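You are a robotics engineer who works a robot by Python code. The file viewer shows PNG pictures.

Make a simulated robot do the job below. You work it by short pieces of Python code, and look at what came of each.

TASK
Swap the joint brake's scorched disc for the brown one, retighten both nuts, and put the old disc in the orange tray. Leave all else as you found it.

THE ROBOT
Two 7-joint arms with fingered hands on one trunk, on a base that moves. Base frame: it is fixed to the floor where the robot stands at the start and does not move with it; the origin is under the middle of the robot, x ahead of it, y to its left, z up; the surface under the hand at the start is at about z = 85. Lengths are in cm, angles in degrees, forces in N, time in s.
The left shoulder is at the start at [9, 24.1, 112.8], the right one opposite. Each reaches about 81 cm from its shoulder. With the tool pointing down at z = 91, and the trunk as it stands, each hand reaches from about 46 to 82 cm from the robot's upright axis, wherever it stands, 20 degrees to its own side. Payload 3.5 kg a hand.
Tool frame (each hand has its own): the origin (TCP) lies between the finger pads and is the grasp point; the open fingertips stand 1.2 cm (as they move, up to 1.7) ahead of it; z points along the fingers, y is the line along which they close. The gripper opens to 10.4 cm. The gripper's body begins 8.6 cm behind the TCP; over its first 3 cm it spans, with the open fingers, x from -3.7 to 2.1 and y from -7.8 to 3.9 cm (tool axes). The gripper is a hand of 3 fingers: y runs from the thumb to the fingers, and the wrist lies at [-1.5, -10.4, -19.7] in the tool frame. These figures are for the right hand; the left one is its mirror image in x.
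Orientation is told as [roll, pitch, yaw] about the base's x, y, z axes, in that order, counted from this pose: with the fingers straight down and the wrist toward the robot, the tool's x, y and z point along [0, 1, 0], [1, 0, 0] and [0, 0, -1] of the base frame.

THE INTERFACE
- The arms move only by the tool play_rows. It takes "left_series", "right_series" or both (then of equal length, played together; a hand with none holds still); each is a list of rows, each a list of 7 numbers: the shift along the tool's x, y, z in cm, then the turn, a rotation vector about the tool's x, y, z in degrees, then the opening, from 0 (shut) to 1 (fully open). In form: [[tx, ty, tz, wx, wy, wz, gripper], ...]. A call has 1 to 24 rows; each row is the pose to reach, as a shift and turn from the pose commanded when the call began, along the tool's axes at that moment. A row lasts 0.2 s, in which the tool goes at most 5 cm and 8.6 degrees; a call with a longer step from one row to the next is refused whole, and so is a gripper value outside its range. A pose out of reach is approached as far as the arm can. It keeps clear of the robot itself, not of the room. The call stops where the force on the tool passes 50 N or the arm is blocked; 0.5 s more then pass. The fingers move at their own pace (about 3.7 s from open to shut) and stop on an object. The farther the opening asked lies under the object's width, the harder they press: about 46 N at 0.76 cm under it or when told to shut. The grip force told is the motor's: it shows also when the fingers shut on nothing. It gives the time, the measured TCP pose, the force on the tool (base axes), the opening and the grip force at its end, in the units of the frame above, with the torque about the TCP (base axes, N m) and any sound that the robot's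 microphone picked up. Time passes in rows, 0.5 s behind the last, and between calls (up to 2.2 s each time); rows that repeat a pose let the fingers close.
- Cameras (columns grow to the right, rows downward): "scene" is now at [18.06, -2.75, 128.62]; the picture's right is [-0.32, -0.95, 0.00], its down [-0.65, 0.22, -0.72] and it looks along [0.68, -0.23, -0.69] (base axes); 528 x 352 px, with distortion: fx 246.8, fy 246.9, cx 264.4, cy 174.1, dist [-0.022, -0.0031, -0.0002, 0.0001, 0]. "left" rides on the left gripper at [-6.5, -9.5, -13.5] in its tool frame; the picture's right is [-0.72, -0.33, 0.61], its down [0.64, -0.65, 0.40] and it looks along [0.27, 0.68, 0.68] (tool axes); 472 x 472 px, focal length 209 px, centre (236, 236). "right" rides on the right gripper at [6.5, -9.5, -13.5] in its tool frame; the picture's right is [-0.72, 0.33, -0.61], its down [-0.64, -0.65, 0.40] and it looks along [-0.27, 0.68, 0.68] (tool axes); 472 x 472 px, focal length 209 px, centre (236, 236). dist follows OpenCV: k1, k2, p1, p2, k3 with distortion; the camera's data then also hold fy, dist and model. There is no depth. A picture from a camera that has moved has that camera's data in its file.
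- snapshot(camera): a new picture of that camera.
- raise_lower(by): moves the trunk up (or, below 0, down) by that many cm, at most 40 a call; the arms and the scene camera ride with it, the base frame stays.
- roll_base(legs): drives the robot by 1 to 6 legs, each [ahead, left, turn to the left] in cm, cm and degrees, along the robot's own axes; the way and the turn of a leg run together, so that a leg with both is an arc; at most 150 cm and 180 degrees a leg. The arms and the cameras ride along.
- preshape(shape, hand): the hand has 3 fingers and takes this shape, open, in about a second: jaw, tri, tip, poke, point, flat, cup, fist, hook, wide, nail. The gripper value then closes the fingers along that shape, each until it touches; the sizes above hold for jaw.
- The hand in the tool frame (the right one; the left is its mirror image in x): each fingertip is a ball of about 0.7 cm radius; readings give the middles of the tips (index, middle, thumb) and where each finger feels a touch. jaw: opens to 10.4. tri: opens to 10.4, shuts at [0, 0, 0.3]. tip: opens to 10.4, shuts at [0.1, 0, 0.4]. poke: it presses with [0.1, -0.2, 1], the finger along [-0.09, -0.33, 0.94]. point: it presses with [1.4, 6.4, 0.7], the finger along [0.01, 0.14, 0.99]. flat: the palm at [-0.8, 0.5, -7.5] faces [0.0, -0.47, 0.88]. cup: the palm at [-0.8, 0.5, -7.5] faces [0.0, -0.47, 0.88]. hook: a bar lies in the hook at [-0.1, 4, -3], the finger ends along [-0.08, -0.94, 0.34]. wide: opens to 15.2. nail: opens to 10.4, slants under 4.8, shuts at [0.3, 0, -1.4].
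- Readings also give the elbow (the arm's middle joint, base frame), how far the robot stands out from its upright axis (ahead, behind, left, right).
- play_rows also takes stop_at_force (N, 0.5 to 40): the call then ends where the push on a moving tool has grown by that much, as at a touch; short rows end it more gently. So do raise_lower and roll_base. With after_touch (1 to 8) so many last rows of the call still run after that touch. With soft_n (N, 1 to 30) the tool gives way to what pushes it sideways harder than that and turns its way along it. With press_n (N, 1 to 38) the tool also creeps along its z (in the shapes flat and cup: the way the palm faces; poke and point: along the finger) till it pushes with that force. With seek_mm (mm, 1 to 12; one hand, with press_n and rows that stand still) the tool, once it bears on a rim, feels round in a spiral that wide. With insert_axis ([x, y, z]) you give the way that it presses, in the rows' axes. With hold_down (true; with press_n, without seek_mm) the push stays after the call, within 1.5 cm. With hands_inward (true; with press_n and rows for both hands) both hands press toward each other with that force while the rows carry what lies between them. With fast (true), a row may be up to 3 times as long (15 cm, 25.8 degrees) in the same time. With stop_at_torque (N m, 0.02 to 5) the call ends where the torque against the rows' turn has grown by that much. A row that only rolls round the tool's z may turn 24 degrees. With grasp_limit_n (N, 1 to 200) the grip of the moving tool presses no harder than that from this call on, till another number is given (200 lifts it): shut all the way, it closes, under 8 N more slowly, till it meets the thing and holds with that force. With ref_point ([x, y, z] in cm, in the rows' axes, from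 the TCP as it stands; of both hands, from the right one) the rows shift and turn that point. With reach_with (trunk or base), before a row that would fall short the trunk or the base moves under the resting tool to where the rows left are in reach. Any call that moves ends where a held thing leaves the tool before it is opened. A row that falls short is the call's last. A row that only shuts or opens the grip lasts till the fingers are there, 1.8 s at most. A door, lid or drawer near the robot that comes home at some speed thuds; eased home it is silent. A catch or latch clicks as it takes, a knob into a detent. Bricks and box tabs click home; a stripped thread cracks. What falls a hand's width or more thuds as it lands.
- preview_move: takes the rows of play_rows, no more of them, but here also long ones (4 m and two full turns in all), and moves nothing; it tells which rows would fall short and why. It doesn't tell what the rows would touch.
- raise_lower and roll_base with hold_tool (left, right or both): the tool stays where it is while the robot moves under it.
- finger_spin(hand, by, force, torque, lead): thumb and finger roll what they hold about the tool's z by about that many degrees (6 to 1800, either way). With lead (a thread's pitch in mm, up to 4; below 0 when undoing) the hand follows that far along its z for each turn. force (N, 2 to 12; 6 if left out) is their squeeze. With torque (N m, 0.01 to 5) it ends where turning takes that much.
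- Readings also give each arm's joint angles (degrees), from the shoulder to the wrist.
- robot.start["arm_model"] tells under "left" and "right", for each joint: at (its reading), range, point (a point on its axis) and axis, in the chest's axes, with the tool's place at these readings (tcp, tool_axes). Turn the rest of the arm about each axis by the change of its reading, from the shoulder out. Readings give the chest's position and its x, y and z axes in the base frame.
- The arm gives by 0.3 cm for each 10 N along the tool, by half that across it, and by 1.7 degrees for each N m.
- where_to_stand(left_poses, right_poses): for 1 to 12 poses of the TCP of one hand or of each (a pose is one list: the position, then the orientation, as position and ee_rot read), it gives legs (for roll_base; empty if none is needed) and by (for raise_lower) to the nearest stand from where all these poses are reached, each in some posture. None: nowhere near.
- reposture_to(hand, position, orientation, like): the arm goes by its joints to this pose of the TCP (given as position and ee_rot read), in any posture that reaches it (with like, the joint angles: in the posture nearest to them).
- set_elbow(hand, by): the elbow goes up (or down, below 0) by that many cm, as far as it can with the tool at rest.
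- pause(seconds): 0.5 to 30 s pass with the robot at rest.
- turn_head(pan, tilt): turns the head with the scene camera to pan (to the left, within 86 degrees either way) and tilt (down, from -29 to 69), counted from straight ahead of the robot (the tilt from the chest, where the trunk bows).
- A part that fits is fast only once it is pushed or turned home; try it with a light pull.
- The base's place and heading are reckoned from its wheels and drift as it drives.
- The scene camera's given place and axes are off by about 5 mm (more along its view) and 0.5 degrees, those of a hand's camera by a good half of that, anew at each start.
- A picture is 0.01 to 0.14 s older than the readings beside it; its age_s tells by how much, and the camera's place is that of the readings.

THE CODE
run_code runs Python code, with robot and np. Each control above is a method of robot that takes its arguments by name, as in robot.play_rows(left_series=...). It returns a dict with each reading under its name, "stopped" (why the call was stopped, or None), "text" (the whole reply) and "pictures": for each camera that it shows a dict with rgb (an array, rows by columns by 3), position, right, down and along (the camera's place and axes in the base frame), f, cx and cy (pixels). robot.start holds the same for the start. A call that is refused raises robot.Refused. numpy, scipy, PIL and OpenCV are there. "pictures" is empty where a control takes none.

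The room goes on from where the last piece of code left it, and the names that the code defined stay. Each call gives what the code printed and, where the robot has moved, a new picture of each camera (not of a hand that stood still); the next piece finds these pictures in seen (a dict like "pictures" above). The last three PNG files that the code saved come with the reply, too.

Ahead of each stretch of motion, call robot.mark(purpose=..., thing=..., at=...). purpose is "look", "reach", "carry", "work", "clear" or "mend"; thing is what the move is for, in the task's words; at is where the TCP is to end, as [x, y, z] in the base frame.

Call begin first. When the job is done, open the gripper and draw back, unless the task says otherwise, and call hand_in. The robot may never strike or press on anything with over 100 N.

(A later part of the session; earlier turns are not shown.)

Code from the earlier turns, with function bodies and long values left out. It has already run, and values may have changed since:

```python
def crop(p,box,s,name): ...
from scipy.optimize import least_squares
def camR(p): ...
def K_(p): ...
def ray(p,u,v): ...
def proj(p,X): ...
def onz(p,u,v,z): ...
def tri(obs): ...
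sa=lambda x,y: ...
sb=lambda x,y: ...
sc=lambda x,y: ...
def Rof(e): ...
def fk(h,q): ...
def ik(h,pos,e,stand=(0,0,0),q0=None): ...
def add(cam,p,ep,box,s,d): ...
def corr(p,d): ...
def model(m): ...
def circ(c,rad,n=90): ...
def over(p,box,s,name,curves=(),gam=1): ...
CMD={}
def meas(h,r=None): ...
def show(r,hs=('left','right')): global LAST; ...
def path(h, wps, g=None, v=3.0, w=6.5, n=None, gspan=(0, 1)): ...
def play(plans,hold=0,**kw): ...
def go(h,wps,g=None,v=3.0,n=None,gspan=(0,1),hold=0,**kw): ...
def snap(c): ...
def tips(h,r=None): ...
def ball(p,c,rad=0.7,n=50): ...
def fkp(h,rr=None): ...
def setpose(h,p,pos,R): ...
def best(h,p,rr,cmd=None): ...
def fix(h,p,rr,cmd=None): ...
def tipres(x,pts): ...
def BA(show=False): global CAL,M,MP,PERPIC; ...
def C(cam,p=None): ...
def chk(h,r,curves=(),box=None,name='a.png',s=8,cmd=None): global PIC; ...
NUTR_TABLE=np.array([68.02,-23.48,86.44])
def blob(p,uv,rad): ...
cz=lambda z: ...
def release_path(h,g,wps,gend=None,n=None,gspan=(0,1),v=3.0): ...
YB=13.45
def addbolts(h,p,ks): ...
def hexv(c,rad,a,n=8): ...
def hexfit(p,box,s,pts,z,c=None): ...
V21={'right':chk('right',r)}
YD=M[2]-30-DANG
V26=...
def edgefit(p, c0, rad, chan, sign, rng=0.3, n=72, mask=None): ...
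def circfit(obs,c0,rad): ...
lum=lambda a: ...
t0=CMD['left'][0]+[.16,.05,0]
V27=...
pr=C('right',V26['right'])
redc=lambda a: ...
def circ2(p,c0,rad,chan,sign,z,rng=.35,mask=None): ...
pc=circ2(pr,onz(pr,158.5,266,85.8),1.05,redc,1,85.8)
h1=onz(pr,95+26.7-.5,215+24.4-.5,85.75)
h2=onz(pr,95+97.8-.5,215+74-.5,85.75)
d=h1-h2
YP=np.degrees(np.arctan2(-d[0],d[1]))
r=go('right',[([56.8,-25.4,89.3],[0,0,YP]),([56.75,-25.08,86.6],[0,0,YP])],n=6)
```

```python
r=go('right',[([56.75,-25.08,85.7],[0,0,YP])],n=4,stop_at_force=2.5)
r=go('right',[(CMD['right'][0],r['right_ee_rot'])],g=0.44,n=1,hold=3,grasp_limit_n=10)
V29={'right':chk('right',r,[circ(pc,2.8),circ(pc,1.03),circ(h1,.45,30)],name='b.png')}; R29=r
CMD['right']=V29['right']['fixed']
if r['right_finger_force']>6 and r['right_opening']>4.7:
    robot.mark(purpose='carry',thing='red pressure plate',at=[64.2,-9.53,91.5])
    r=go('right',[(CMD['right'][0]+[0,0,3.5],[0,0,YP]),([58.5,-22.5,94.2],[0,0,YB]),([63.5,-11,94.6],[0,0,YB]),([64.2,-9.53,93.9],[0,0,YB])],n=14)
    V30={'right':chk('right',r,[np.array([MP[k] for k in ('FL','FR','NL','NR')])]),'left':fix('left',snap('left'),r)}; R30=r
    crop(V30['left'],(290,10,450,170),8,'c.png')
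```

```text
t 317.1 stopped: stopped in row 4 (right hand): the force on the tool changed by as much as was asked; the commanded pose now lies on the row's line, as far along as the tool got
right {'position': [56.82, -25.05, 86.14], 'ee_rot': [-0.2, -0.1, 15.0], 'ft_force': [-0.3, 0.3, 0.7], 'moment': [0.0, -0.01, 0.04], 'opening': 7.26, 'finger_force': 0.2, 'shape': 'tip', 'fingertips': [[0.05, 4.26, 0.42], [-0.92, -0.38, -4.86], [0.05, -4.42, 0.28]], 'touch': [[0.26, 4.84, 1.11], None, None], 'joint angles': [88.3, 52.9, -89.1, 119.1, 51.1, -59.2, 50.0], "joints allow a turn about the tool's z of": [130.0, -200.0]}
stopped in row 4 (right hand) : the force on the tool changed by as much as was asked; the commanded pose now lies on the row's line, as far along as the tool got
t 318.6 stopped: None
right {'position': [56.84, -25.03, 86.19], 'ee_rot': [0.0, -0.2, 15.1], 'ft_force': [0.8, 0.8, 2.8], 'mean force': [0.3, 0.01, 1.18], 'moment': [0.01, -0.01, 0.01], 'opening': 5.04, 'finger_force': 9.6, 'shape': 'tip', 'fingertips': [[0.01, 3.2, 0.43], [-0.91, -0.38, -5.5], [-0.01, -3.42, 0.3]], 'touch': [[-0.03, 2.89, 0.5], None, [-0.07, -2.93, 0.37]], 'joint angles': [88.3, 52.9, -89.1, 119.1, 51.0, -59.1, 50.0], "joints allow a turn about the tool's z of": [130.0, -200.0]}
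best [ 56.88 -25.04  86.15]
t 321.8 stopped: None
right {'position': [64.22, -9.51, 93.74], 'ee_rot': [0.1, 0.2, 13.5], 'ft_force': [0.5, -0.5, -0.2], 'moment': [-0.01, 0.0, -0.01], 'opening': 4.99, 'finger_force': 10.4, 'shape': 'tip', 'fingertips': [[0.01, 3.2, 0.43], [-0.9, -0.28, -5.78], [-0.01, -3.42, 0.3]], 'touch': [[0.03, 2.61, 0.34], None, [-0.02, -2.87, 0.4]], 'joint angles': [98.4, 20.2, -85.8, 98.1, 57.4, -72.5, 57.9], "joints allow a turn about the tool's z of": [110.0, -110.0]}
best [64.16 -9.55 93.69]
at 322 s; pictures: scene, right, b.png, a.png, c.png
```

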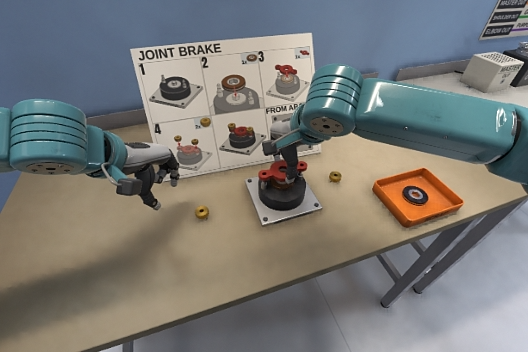

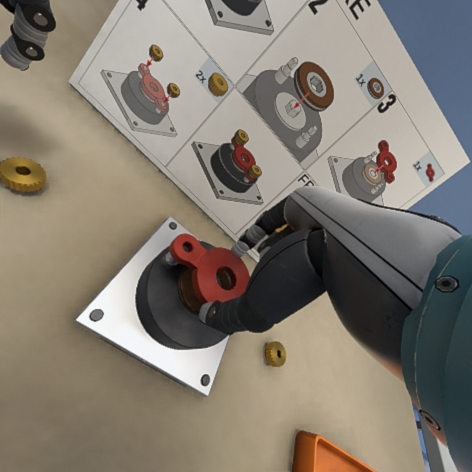

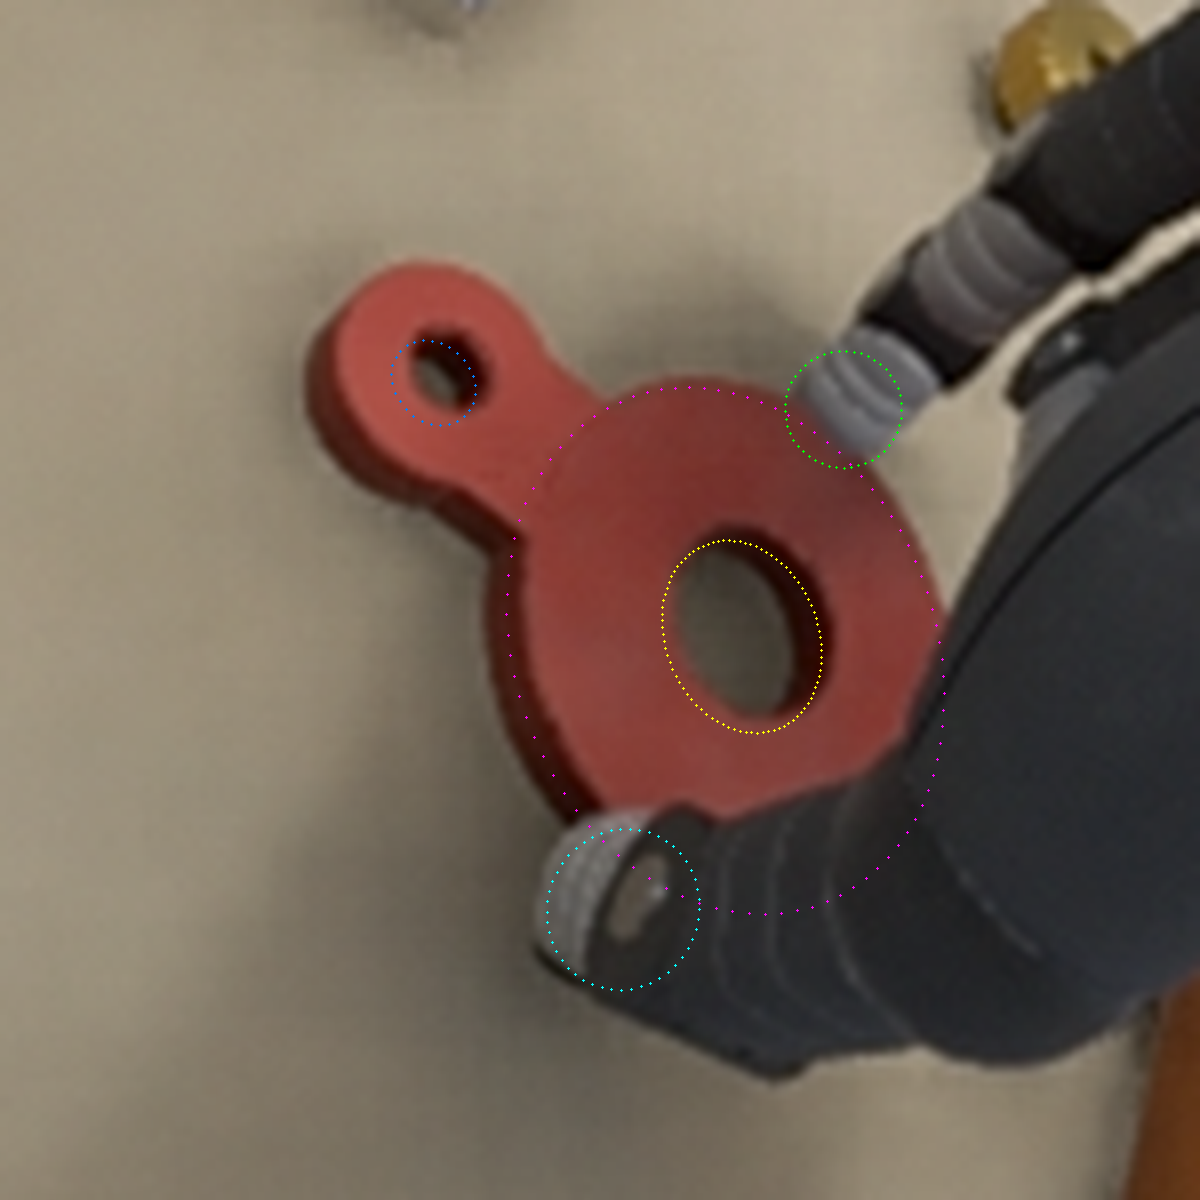

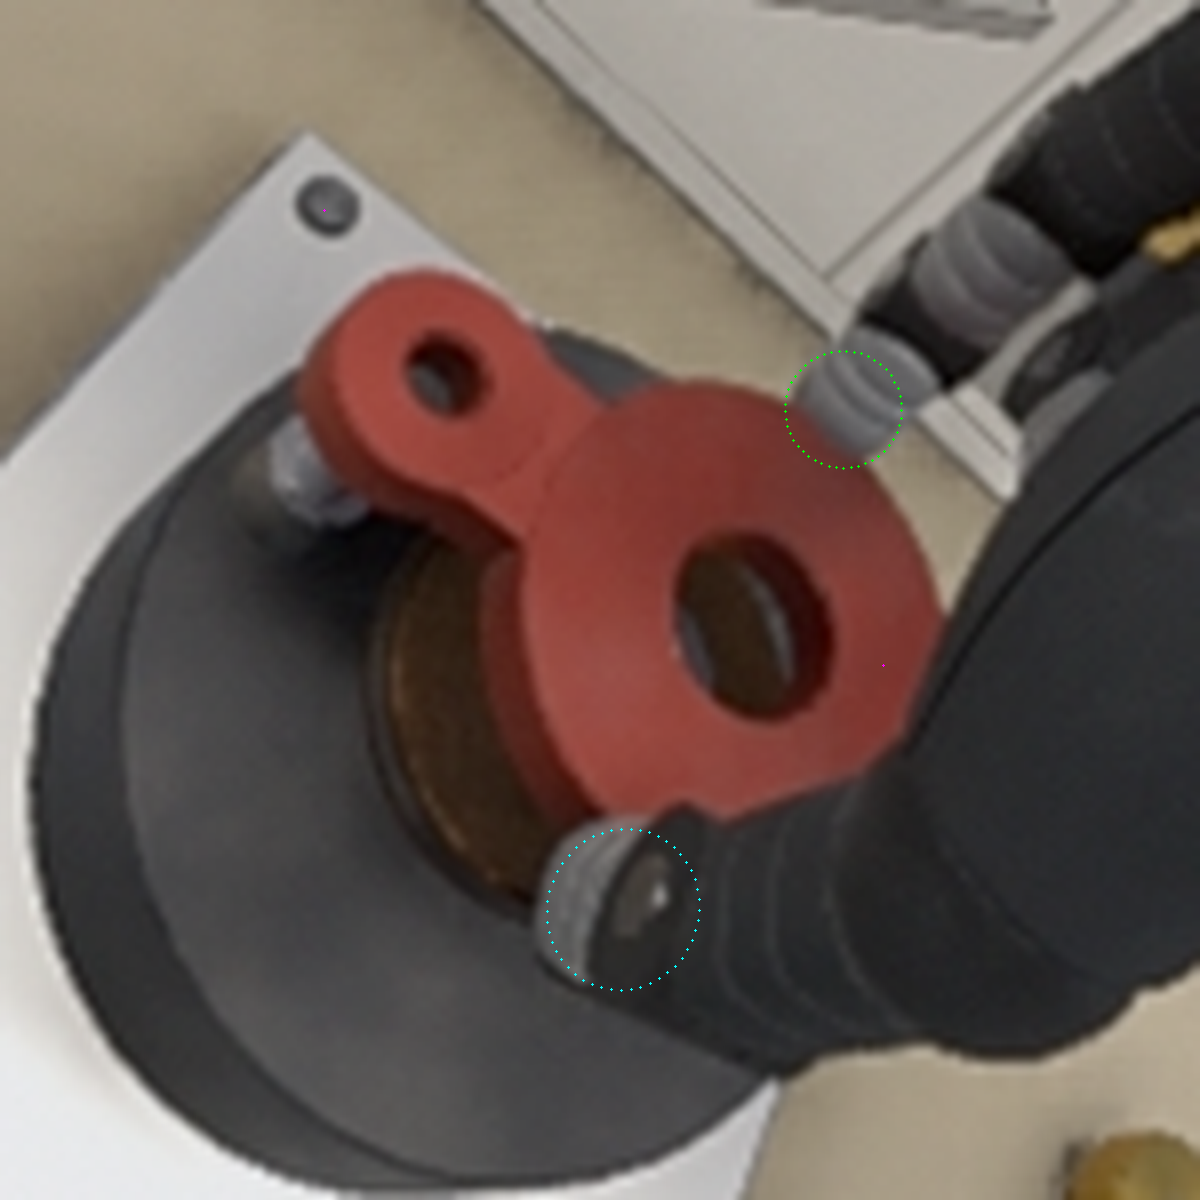

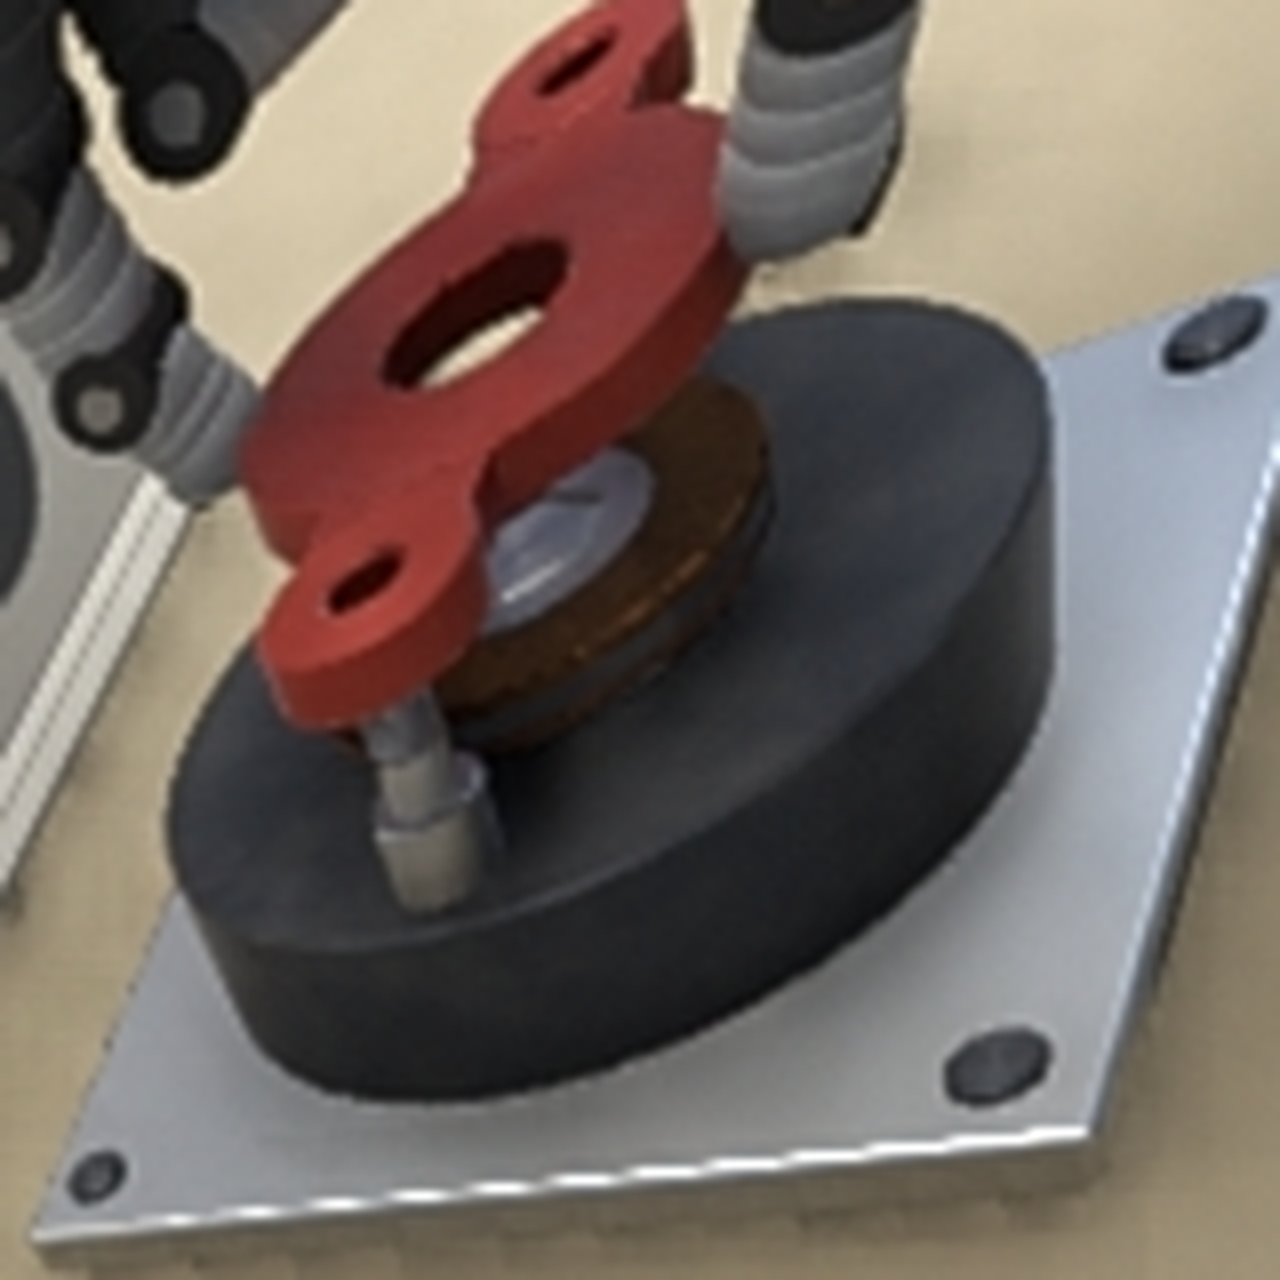

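```python
add('left',V30['left'],1,(290,10),8,dict(FL=(97,1176),NL=(997,1067),NR=(1214,335)))
addbolts('right',V30['right'],dict(NL=10,NR=7,FL=6))
BA(); c=MP['red']
pl,pr=C('left',V30['left']),C('right',V30['right'])
L=lambda x,y:(pl,290+x/8-.5,10+y/8-.5); Rr=lambda x,y:(pr,132+x/8-.5,200+y/8-.5)
e1,res=tri([L(364,583),Rr(448,373)]); print(e1,res,e1-MP['nL'])
e0,res=tri([L(477,313),Rr(753,624)]); print(e0,res,e0-MP['red'])
x=circfit([(p,edgefit(p,e0,1.03,redc,1)) for p in (pl,pr)],e0,1.03); print(x[:3]-MP['red'])
o,d=ray(*L(577,60)); ts=np.linspace(25,40,3000); X=o+ts[:,None]*d; e2=X[np.argmin(abs(np.linalg.norm(X-e1,axis=1)-8.39))]; print(e2,e2-MP['nR'])
```

```text
NL [ 95.21 315.48] [ 96.   314.78]
NR [204.57 380.56] [204.83 379.74]
FL [172.12 225.87] [172.46 225.41]
model [64.1  -9.55 13.49  5.89 86.09  4.2  92.83 91.15] 
 sd [0.04 0.03 0.09 0.01 0.11 0.01 0.11 0.11] rms 0.3925410585275898
{'scene': array([ 0.02,  0.58, -0.04, -0.22, -0.21, -0.  ]), 'right': array([ 0.13,  0.04, -0.21, -0.2 ,  0.1 ,  0.05]), 'left': array([-0.02,  0.15,  0.16, -0.03,  0.11, -0.22])} [0.04 0.02 0.12]
{'nL': array([63.12, -5.47, 92.83]), 'nR': array([ 65.08, -13.63,  92.83]), 'red': array([64.1 , -9.55, 91.15]), 'cBR': array([ 78.11, -22.52,  85.51]), 'cBL': array([71.52, 18.88, 84.64]), 'cTR': array([ 93.11, -19.96, 111.39])}
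[63.12 -5.53 93.32] [array([-0.4, -0.1]), array([-0.3,  0.3])] [-0.   -0.06  0.49]
[64.02 -9.61 93.35] [array([-0.3, -0. ]), array([-0.2,  0.2])] [-0.08 -0.06  2.2 ]
circle [64.11 -9.65 93.27  1.03] rms 0.09652433493204537
[ 0.01 -0.1   2.12]
[ 64.98 -13.71  93.39] [-0.1  -0.08  0.56]
at 322 s; pictures: none, as the robot has not moved
```

```python
t0=CMD['right'][0]+[.05,.07,0]
r=go('right',[(t0+[0,0,-.3],[0,0,YB+.6]),(t0+[0,0,-2.55],[0,0,YB+.6])],n=11,stop_at_force=3)
V31={'right':chk('right',r,[circ(MP['red'],2.8),np.array([MP[k] for k in ('FL','FR','NL','NR')])]),'left':fix('left',snap('left'),r)}; R31=r
pl=dict(C('left',V30['left'])); pl['rgb']=V31['left']['rgb']
over(pl,(290,10,450,170),8,'c.png',[circ(MP['red'],2.8)])
```

```text
t 324.7 stopped: stopped in row 11 (right hand): the force on the tool changed by as much as was asked; the commanded pose now lies on the row's line, as far along as the tool got
right {'position': [64.21, -9.37, 91.52], 'ee_rot': [0.1, 0.2, 13.9], 'ft_force': [-0.3, 0.3, 0.8], 'moment': [-0.02, 0.01, 0.0], 'opening': 5.0, 'finger_force': 9.7, 'shape': 'tip', 'fingertips': [[0.01, 3.11, 0.39], [-0.9, -0.28, -5.78], [-0.01, -3.42, 0.3]], 'touch': [[-0.03, 2.77, 0.43], None, [-0.07, -2.87, 0.27]], 'joint angles': [95.9, 20.2, -86.8, 97.8, 54.9, -70.6, 57.9], "joints allow a turn about the tool's z of": [110.0, -110.0]}
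stopped in row 11 (right hand) : the force on the tool changed by as much as was asked; the commanded pose now lies on the row's line, as far along as the tool got
best [64.22 -9.45 91.51]
at 325 s; pictures: scene, right, a.png, c.png
```

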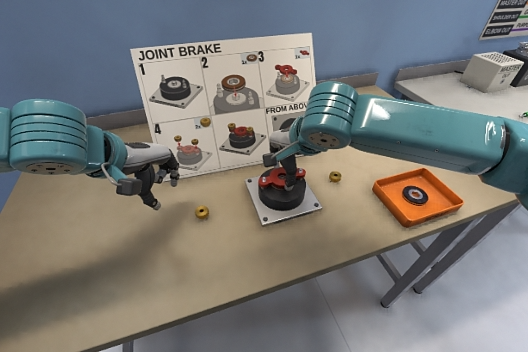

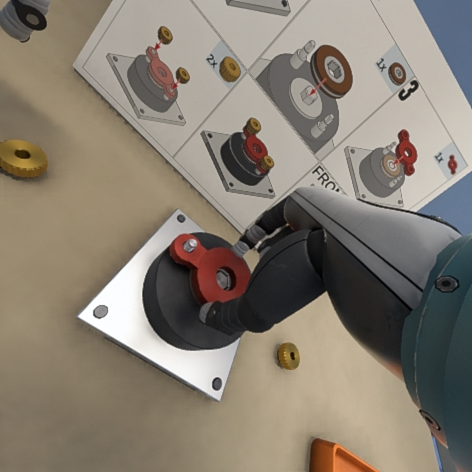

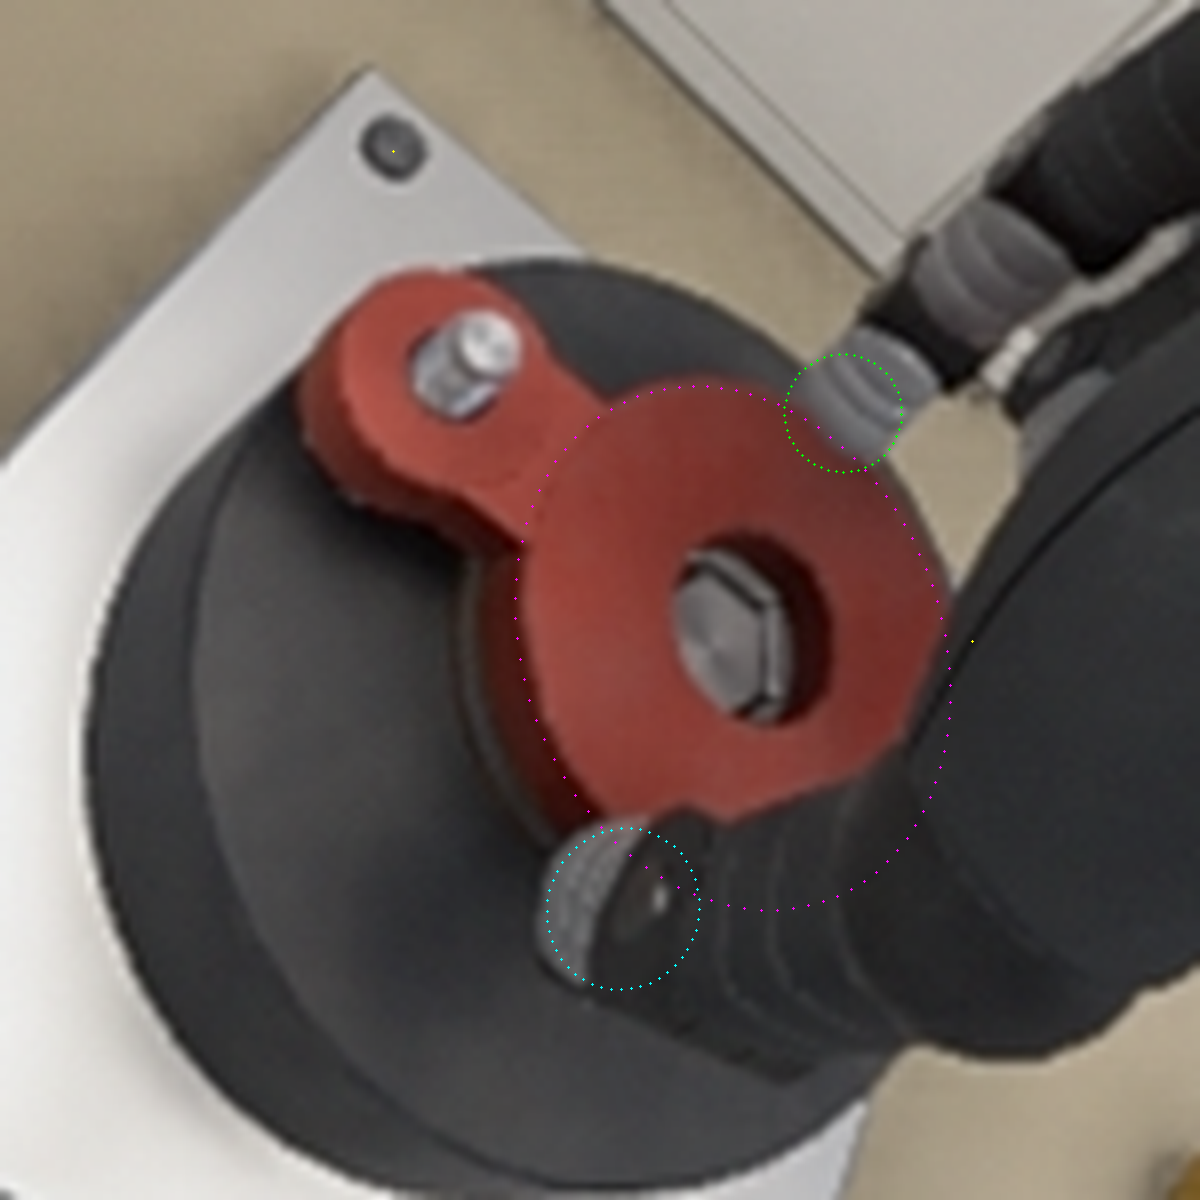

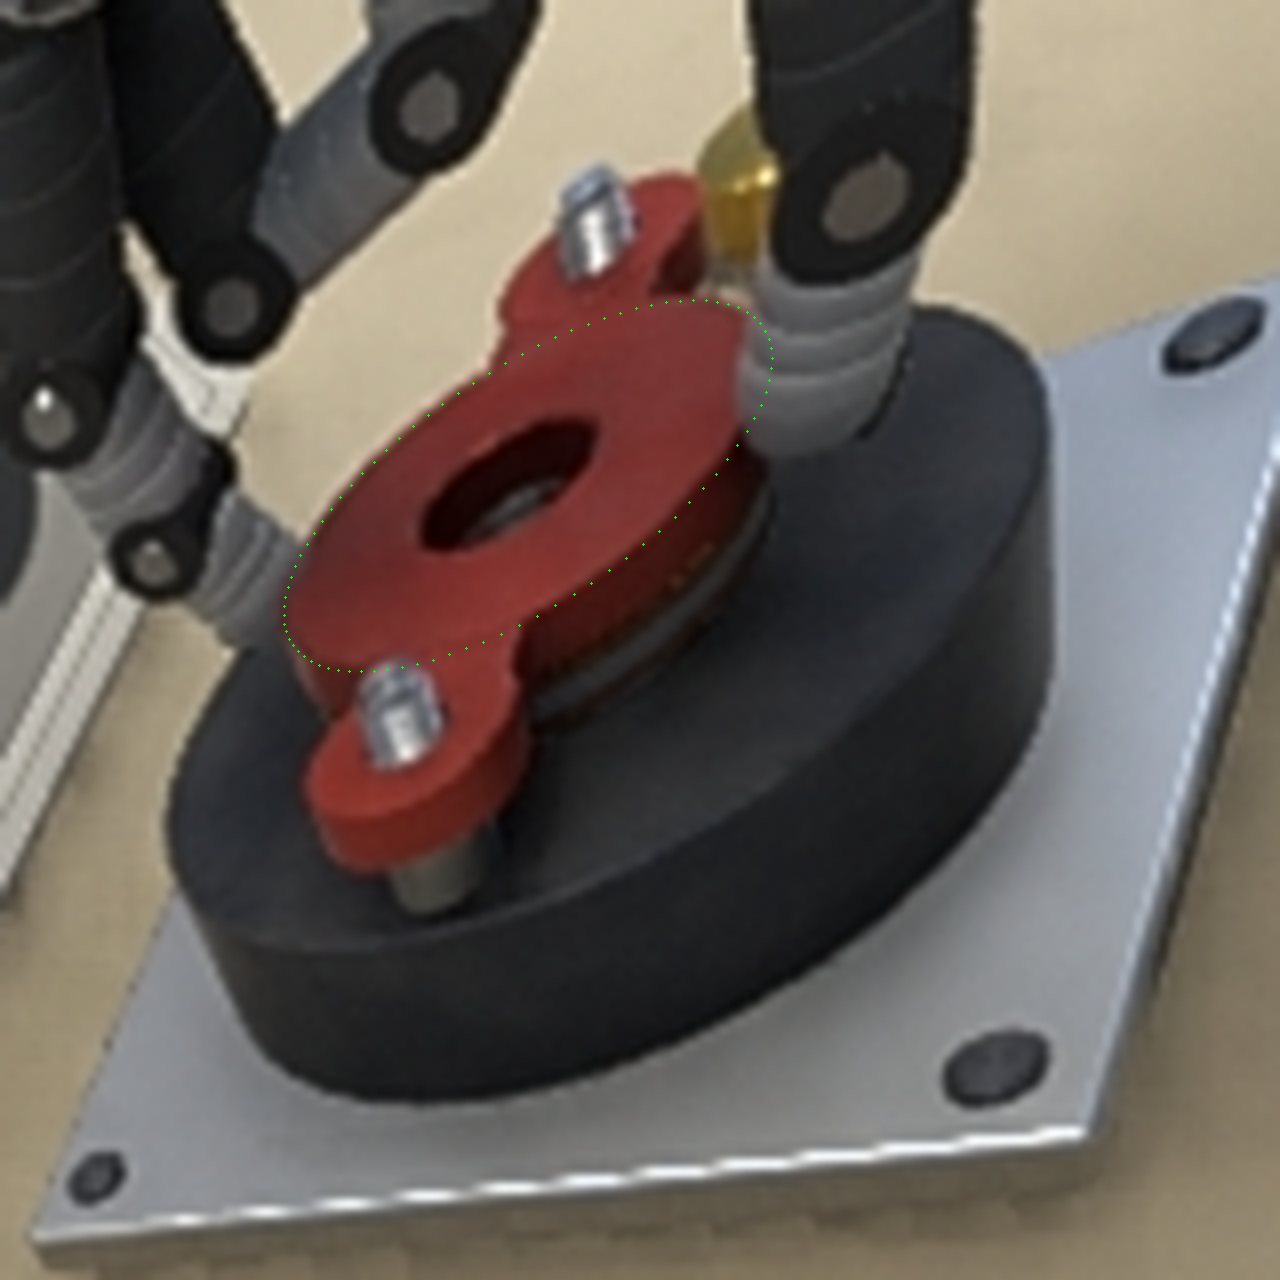

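```python
obs=[]
for h,V in [('right',V26),('right',V30),('left',V27),('left',V26),('right',V21)]:
    p=C(h,V[h]); uv=proj(p,[68,-23.5,86.65])[0]; rad=int(max(4,209*.95/np.dot([68,-23.5,86.65]-p['position'],p['along'])*.8))
    try: b=blob(p,uv,rad); obs.append((p,*b)); print(uv,np.array(b))
    except Exception as e: print(e)
NR_,res=tri(obs); print(NR_,res)
CMD['right']=(np.array([64.22,-9.46,91.5]),Rof([0.1,0.2,13.9]))
tg=NR_+Rof([0,0,30])@[0.02,0.06,0.2]
assert np.linalg.norm(tg-NUTR_TABLE)<.5
robot.mark(purpose='reach',thing='right nut',at=list(map(float,tg)))
r=play({'right':release_path('right',.68,[([64.22,-9.6,94.8],[0,0,14]),([67,-20.5,94.5],[0,0,26]),(tg+[0,0,4],[0,0,30]),(tg,[0,0,30])],gend=.42,n=15,gspan=(.3,.8))})
V32={'right':chk('right',r,[circ(NR_,1.4)])}; R32=r
```

```text
[216.49 204.77] [215.67 204.63]
[279.85 353.91] [278.71 353.51]
[362.87 162.8 ] [362.38 164.55]
[363.81 171.76] [363.15 173.29]
[ 40.23 134.38] [ 38.82 135.32]
[ 68.   -23.41  86.52] [array([-0.1,  0.1]), array([-0.1, -0. ]), array([-0. , -0.1]), array([ 0.2, -0. ]), array([-0. , -0.4])]
t 329.1 stopped: None
right {'position': [67.92, -23.38, 86.33], 'ee_rot': [-0.1, -0.1, 30.1], 'ft_force': [-0.9, 0.1, 0.3], 'moment': [0.0, 0.01, 0.01], 'opening': 4.38, 'finger_force': 0.1, 'shape': 'tip', 'fingertips': [[0.05, 2.87, 0.42], [-0.86, -0.41, -4.6], [-0.09, -2.93, 0.34]], 'joint angles': [88.4, 35.7, -83.6, 84.4, 73.5, -51.2, 10.5], "joints allow a turn about the tool's z of": [130.0, -60.0]}
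best [ 68.09 -23.38  86.3 ]
at 329 s; pictures: scene, right, a.png
```

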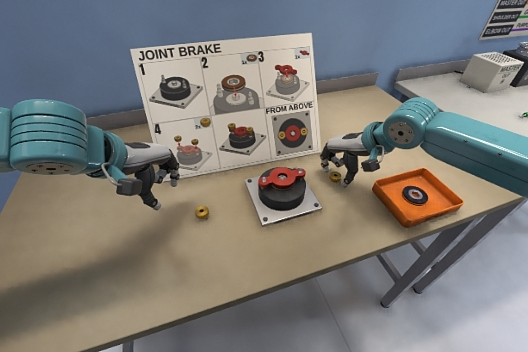

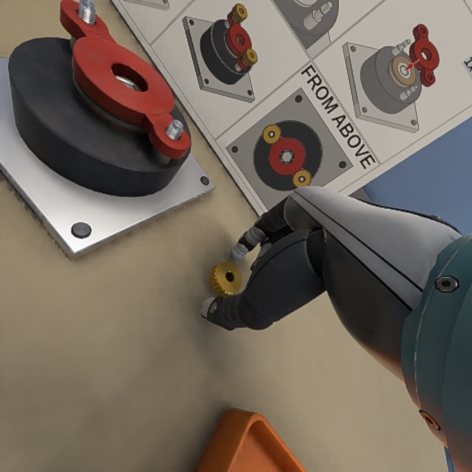

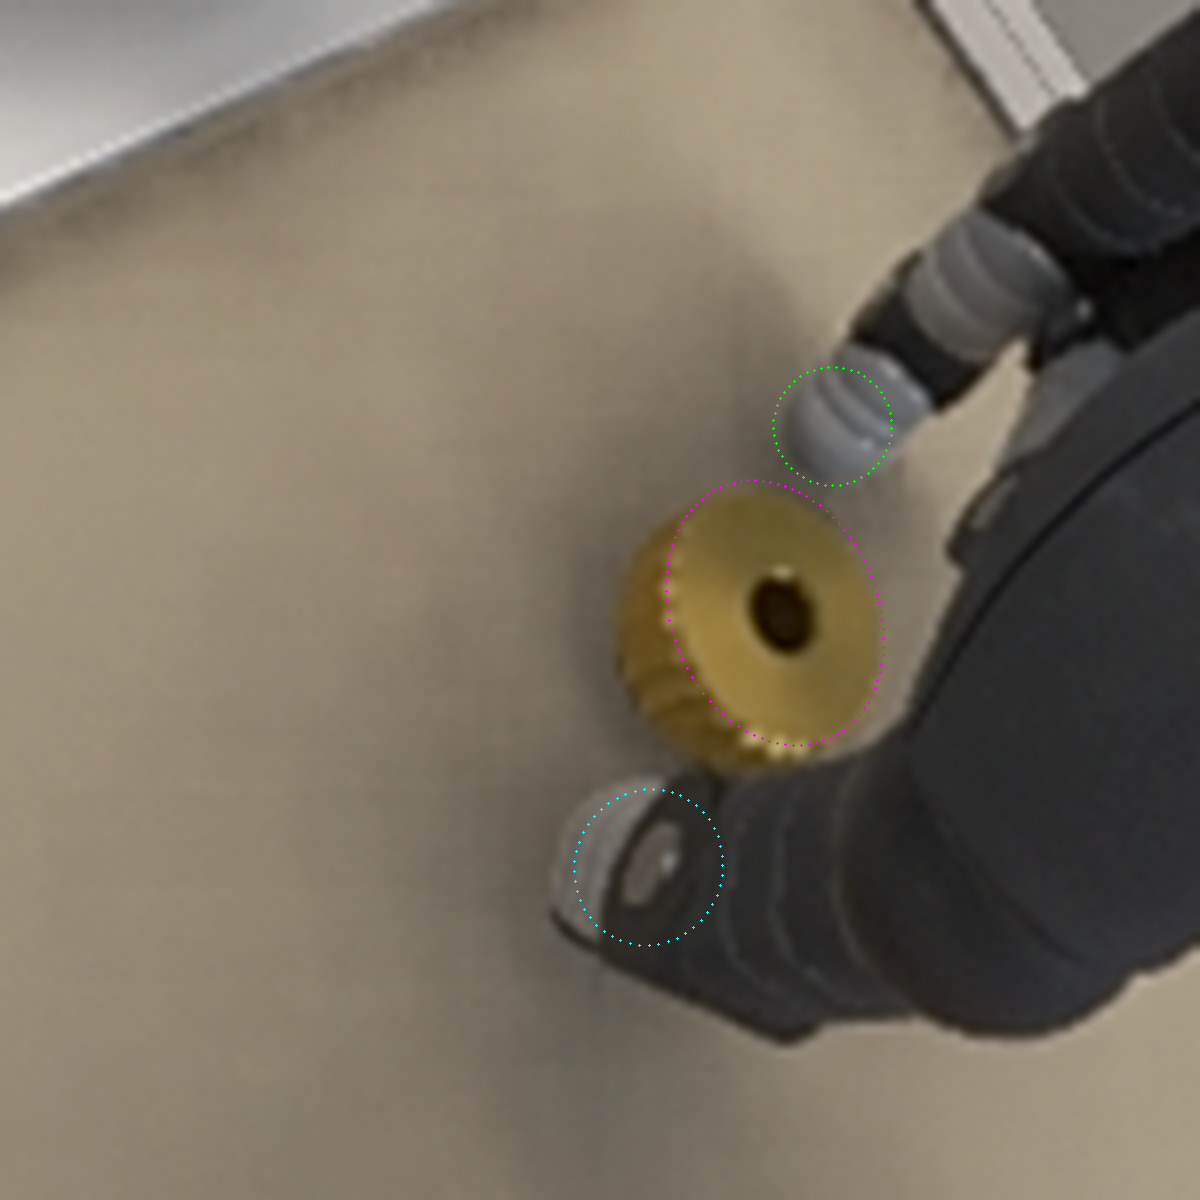

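```python
tg=CMD['right'][0]+CMD['right'][1]@[-.03,-.04,0]
r=go('right',[(tg,[0,0,30])],g=0.15,n=1,hold=2,grasp_limit_n=8)
V33={'right':chk('right',r,[circ(NR_,1.4)],name='b.png')}; R33=r
if r['right_finger_force']>5 and r['right_opening']>1.8:
    sR=MP['nR']*[1,1,0]+Rof([0,0,70])@[.02,.05,0]
    robot.mark(purpose='carry',thing='right nut',at=[65.08,-13.6,93.2])
    r=go('right',[(tg+[0,0,3.5],[0,0,34]),([67.3,-21,94.3],[0,0,52]),(sR+[.2,-1,94.8],[0,0,68]),(sR+[0,0,94.1],[0,0,70])],n=13)
    V34={'right':chk('right',r,[circ(MP['nR']*[1,1,0]+[0,0,94.3],1.4),np.array([MP[k] for k in ('FL','FR','NL','NR')])],box=(100,180,290,370),s=6),'left':snap('left')}; R34=r
    pl=dict(C('left',V30['left'])); pl['rgb']=V34['left']['rgb']
    over(pl,(290,0,450,170),7,'c.png',[circ(MP['nR']*[1,1,0]+[0,0,94.3],1.4),circ(MP['nR']*[1,1,0]+[0,0,93.1],1.4),np.array([MP[k] for k in ('FL','FR','NL','NR')])])
```

```text
t 330.7 stopped: None
right {'position': [68.01, -23.44, 86.48], 'ee_rot': [0.0, -0.2, 29.9], 'ft_force': [1.0, -0.4, 0.4], 'mean force': [0.02, -0.15, -0.04], 'moment': [0.03, 0.0, 0.0], 'opening': 2.45, 'finger_force': 8.1, 'shape': 'tip', 'fingertips': [[0.1, 1.88, 0.46], [-0.81, -0.31, -5.66], [-0.02, -1.99, 0.29]], 'touch': [[0.03, 1.38, 0.37], None, [0.14, -1.35, 0.34]], 'joint angles': [88.3, 35.8, -83.6, 84.4, 73.6, -51.2, 10.3], "joints allow a turn about the tool's z of": [140.0, -60.0]}
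best [ 68.09 -23.44  86.33]
t 333.8 stopped: None
right {'position': [65.03, -13.57, 94.13], 'ee_rot': [0.1, 0.1, 70.1], 'ft_force': [-0.2, 0.5, -0.9], 'moment': [0.0, -0.02, -0.01], 'opening': 2.43, 'finger_force': 8.1, 'shape': 'tip', 'fingertips': [[0.1, 1.88, 0.46], [-0.78, -0.29, -5.81], [-0.02, -1.99, 0.29]], 'touch': [[-0.02, 1.37, 0.48], None, [0.05, -1.39, 0.28]], 'joint angles': [93.9, 23.4, -76.2, 75.6, 99.8, -67.0, -32.1], "joints allow a turn about the tool's z of": [180.0, -50.0]}
best [ 65.09 -13.56  94.13]
at 334 s; pictures: scene, right, b.png, a.png, c.png
```

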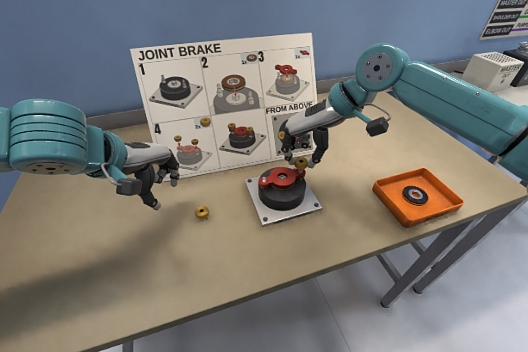

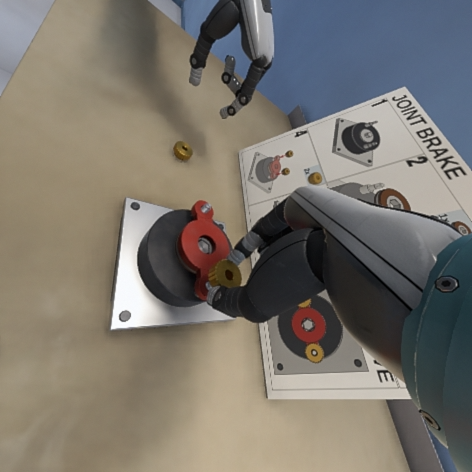

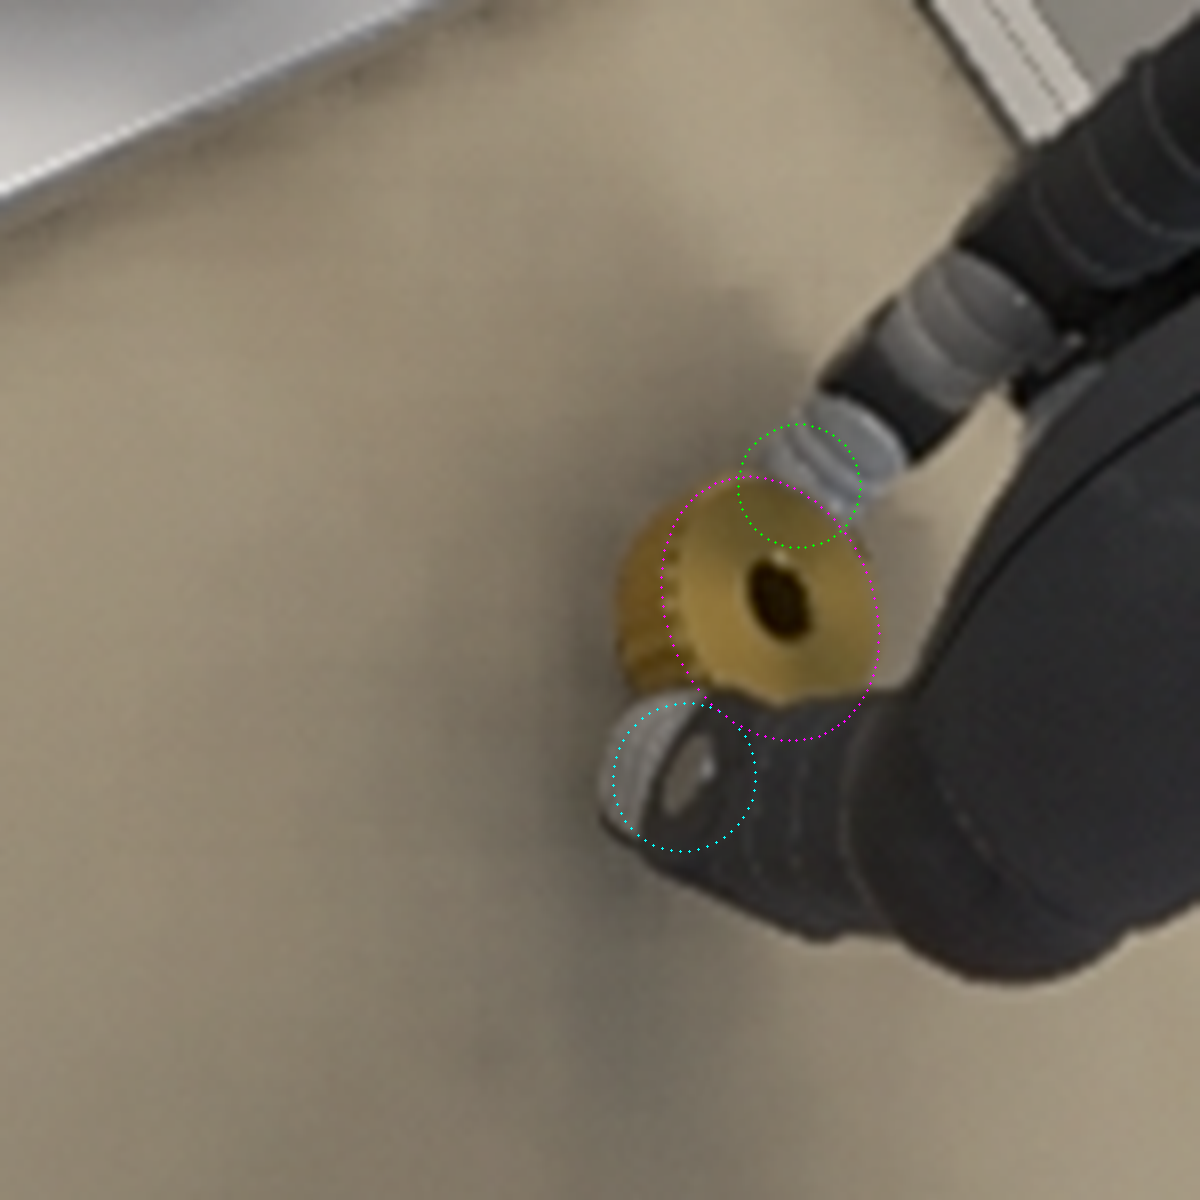

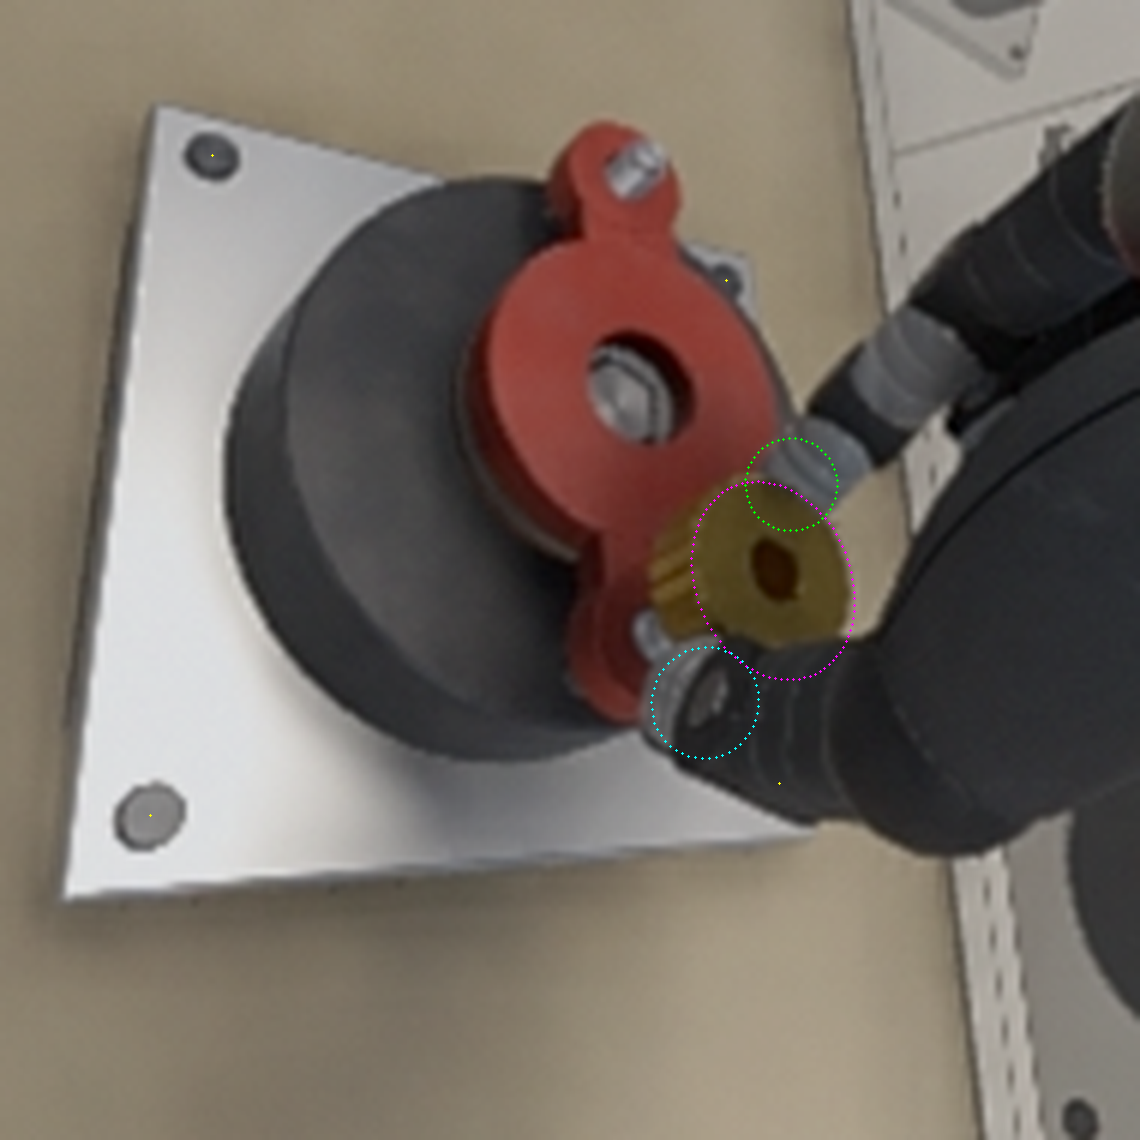

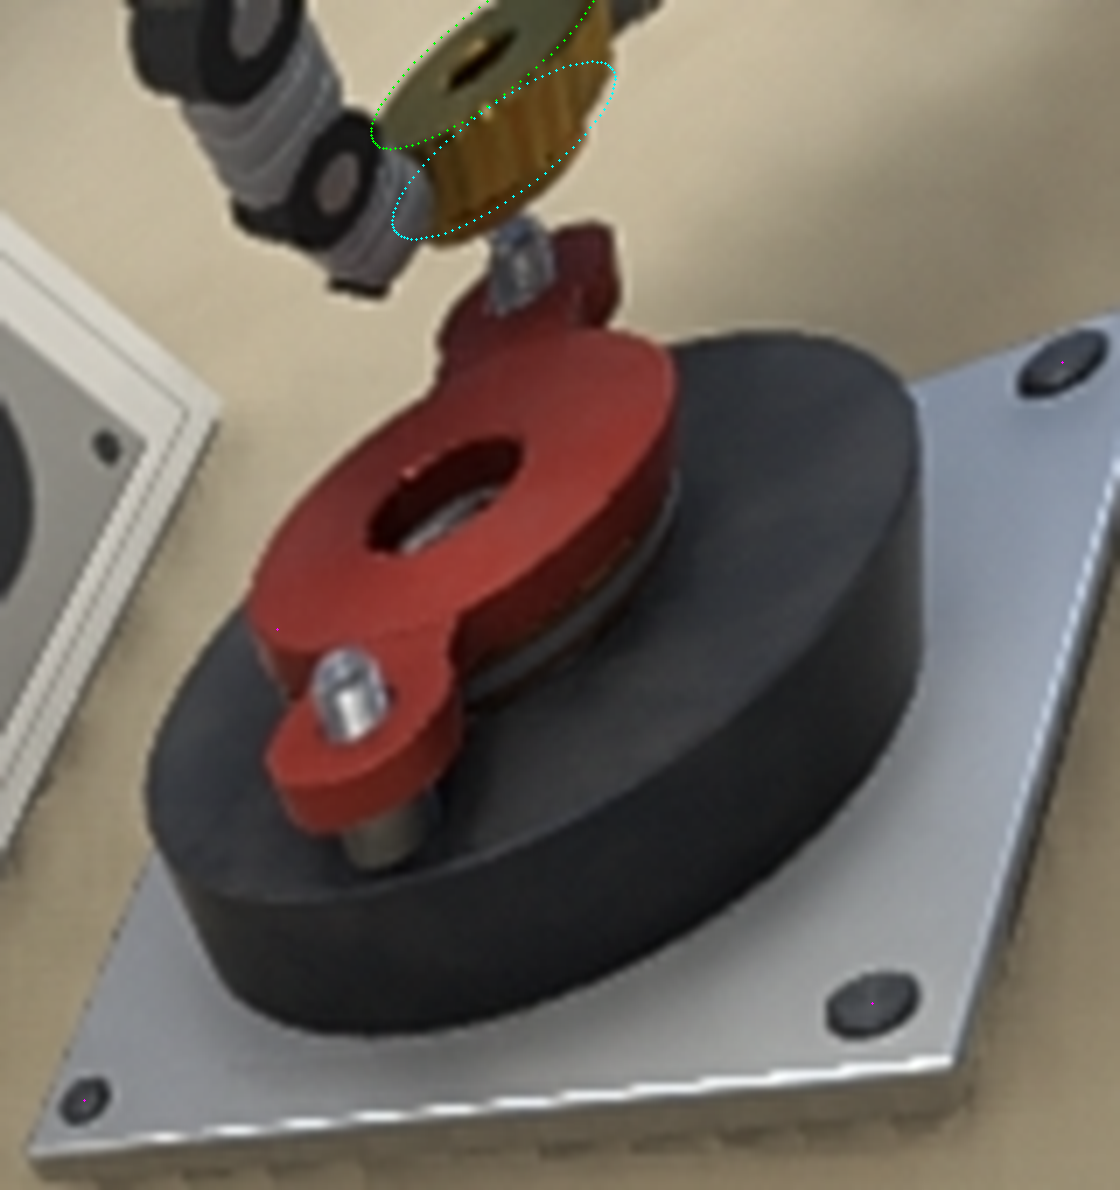

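```python
pr=C('right',V34['right'])
e,res=tri([(pl,290+482/7-.5,59/7-.5),(pr,100+775/6-.5,180+570/6-.5)]); print(e,res,e-MP['nR'])
d=(MP['nR']-e)*[1,1,0]; assert np.linalg.norm(d)<.25
t0=CMD['right'][0]+d
r=go('right',[(t0+[0,0,-.2],[0,0,70]),(t0+[0,0,-1.3],[0,0,70])],n=8,stop_at_force=2.5)
V35={'right':chk('right',r,[circ(MP['nR']+[0,0,.53],1.4),np.array([MP[k] for k in ('FL','FR','NL','NR')])],box=(100,180,290,370),s=6),'left':snap('left')}; R35=r
pl['rgb']=V35['left']['rgb']
over(pl,(290,0,450,170),7,'c.png',[circ(MP['nR']+[0,0,.53],1.4),circ(MP['nR']+[0,0,-.8],1.4),np.array([MP[k] for k in ('FL','FR','NL','NR')])])
```

```text
[ 65.02 -13.54  94.32] [array([-0., -0.]), array([-0.,  0.])] [-0.06  0.09  1.49]
t 336.0 stopped: stopped in row 8 (right hand): the force on the tool changed by as much as was asked; the commanded pose now lies on the row's line, as far along as the tool got
right {'position': [65.22, -13.7, 93.17], 'ee_rot': [0.1, 0.1, 70.1], 'ft_force': [1.0, 0.5, 0.7], 'moment': [0.03, 0.02, -0.01], 'opening': 2.45, 'finger_force': 7.6, 'shape': 'tip', 'fingertips': [[0.1, 1.88, 0.46], [-0.78, -0.29, -5.81], [-0.02, -1.99, 0.29]], 'touch': [[-0.08, 1.39, 0.37], None, [0.15, -1.35, 0.26]], 'joint angles': [92.7, 23.5, -76.2, 75.5, 99.1, -66.3, -32.8], "joints allow a turn about the tool's z of": [180.0, -50.0]}
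stopped in row 8 (right hand) : the force on the tool changed by as much as was asked; the commanded pose now lies on the row's line, as far along as the tool got
best [ 65.19 -13.68  93.14]
at 336 s; pictures: scene, right, a.png, c.png
```

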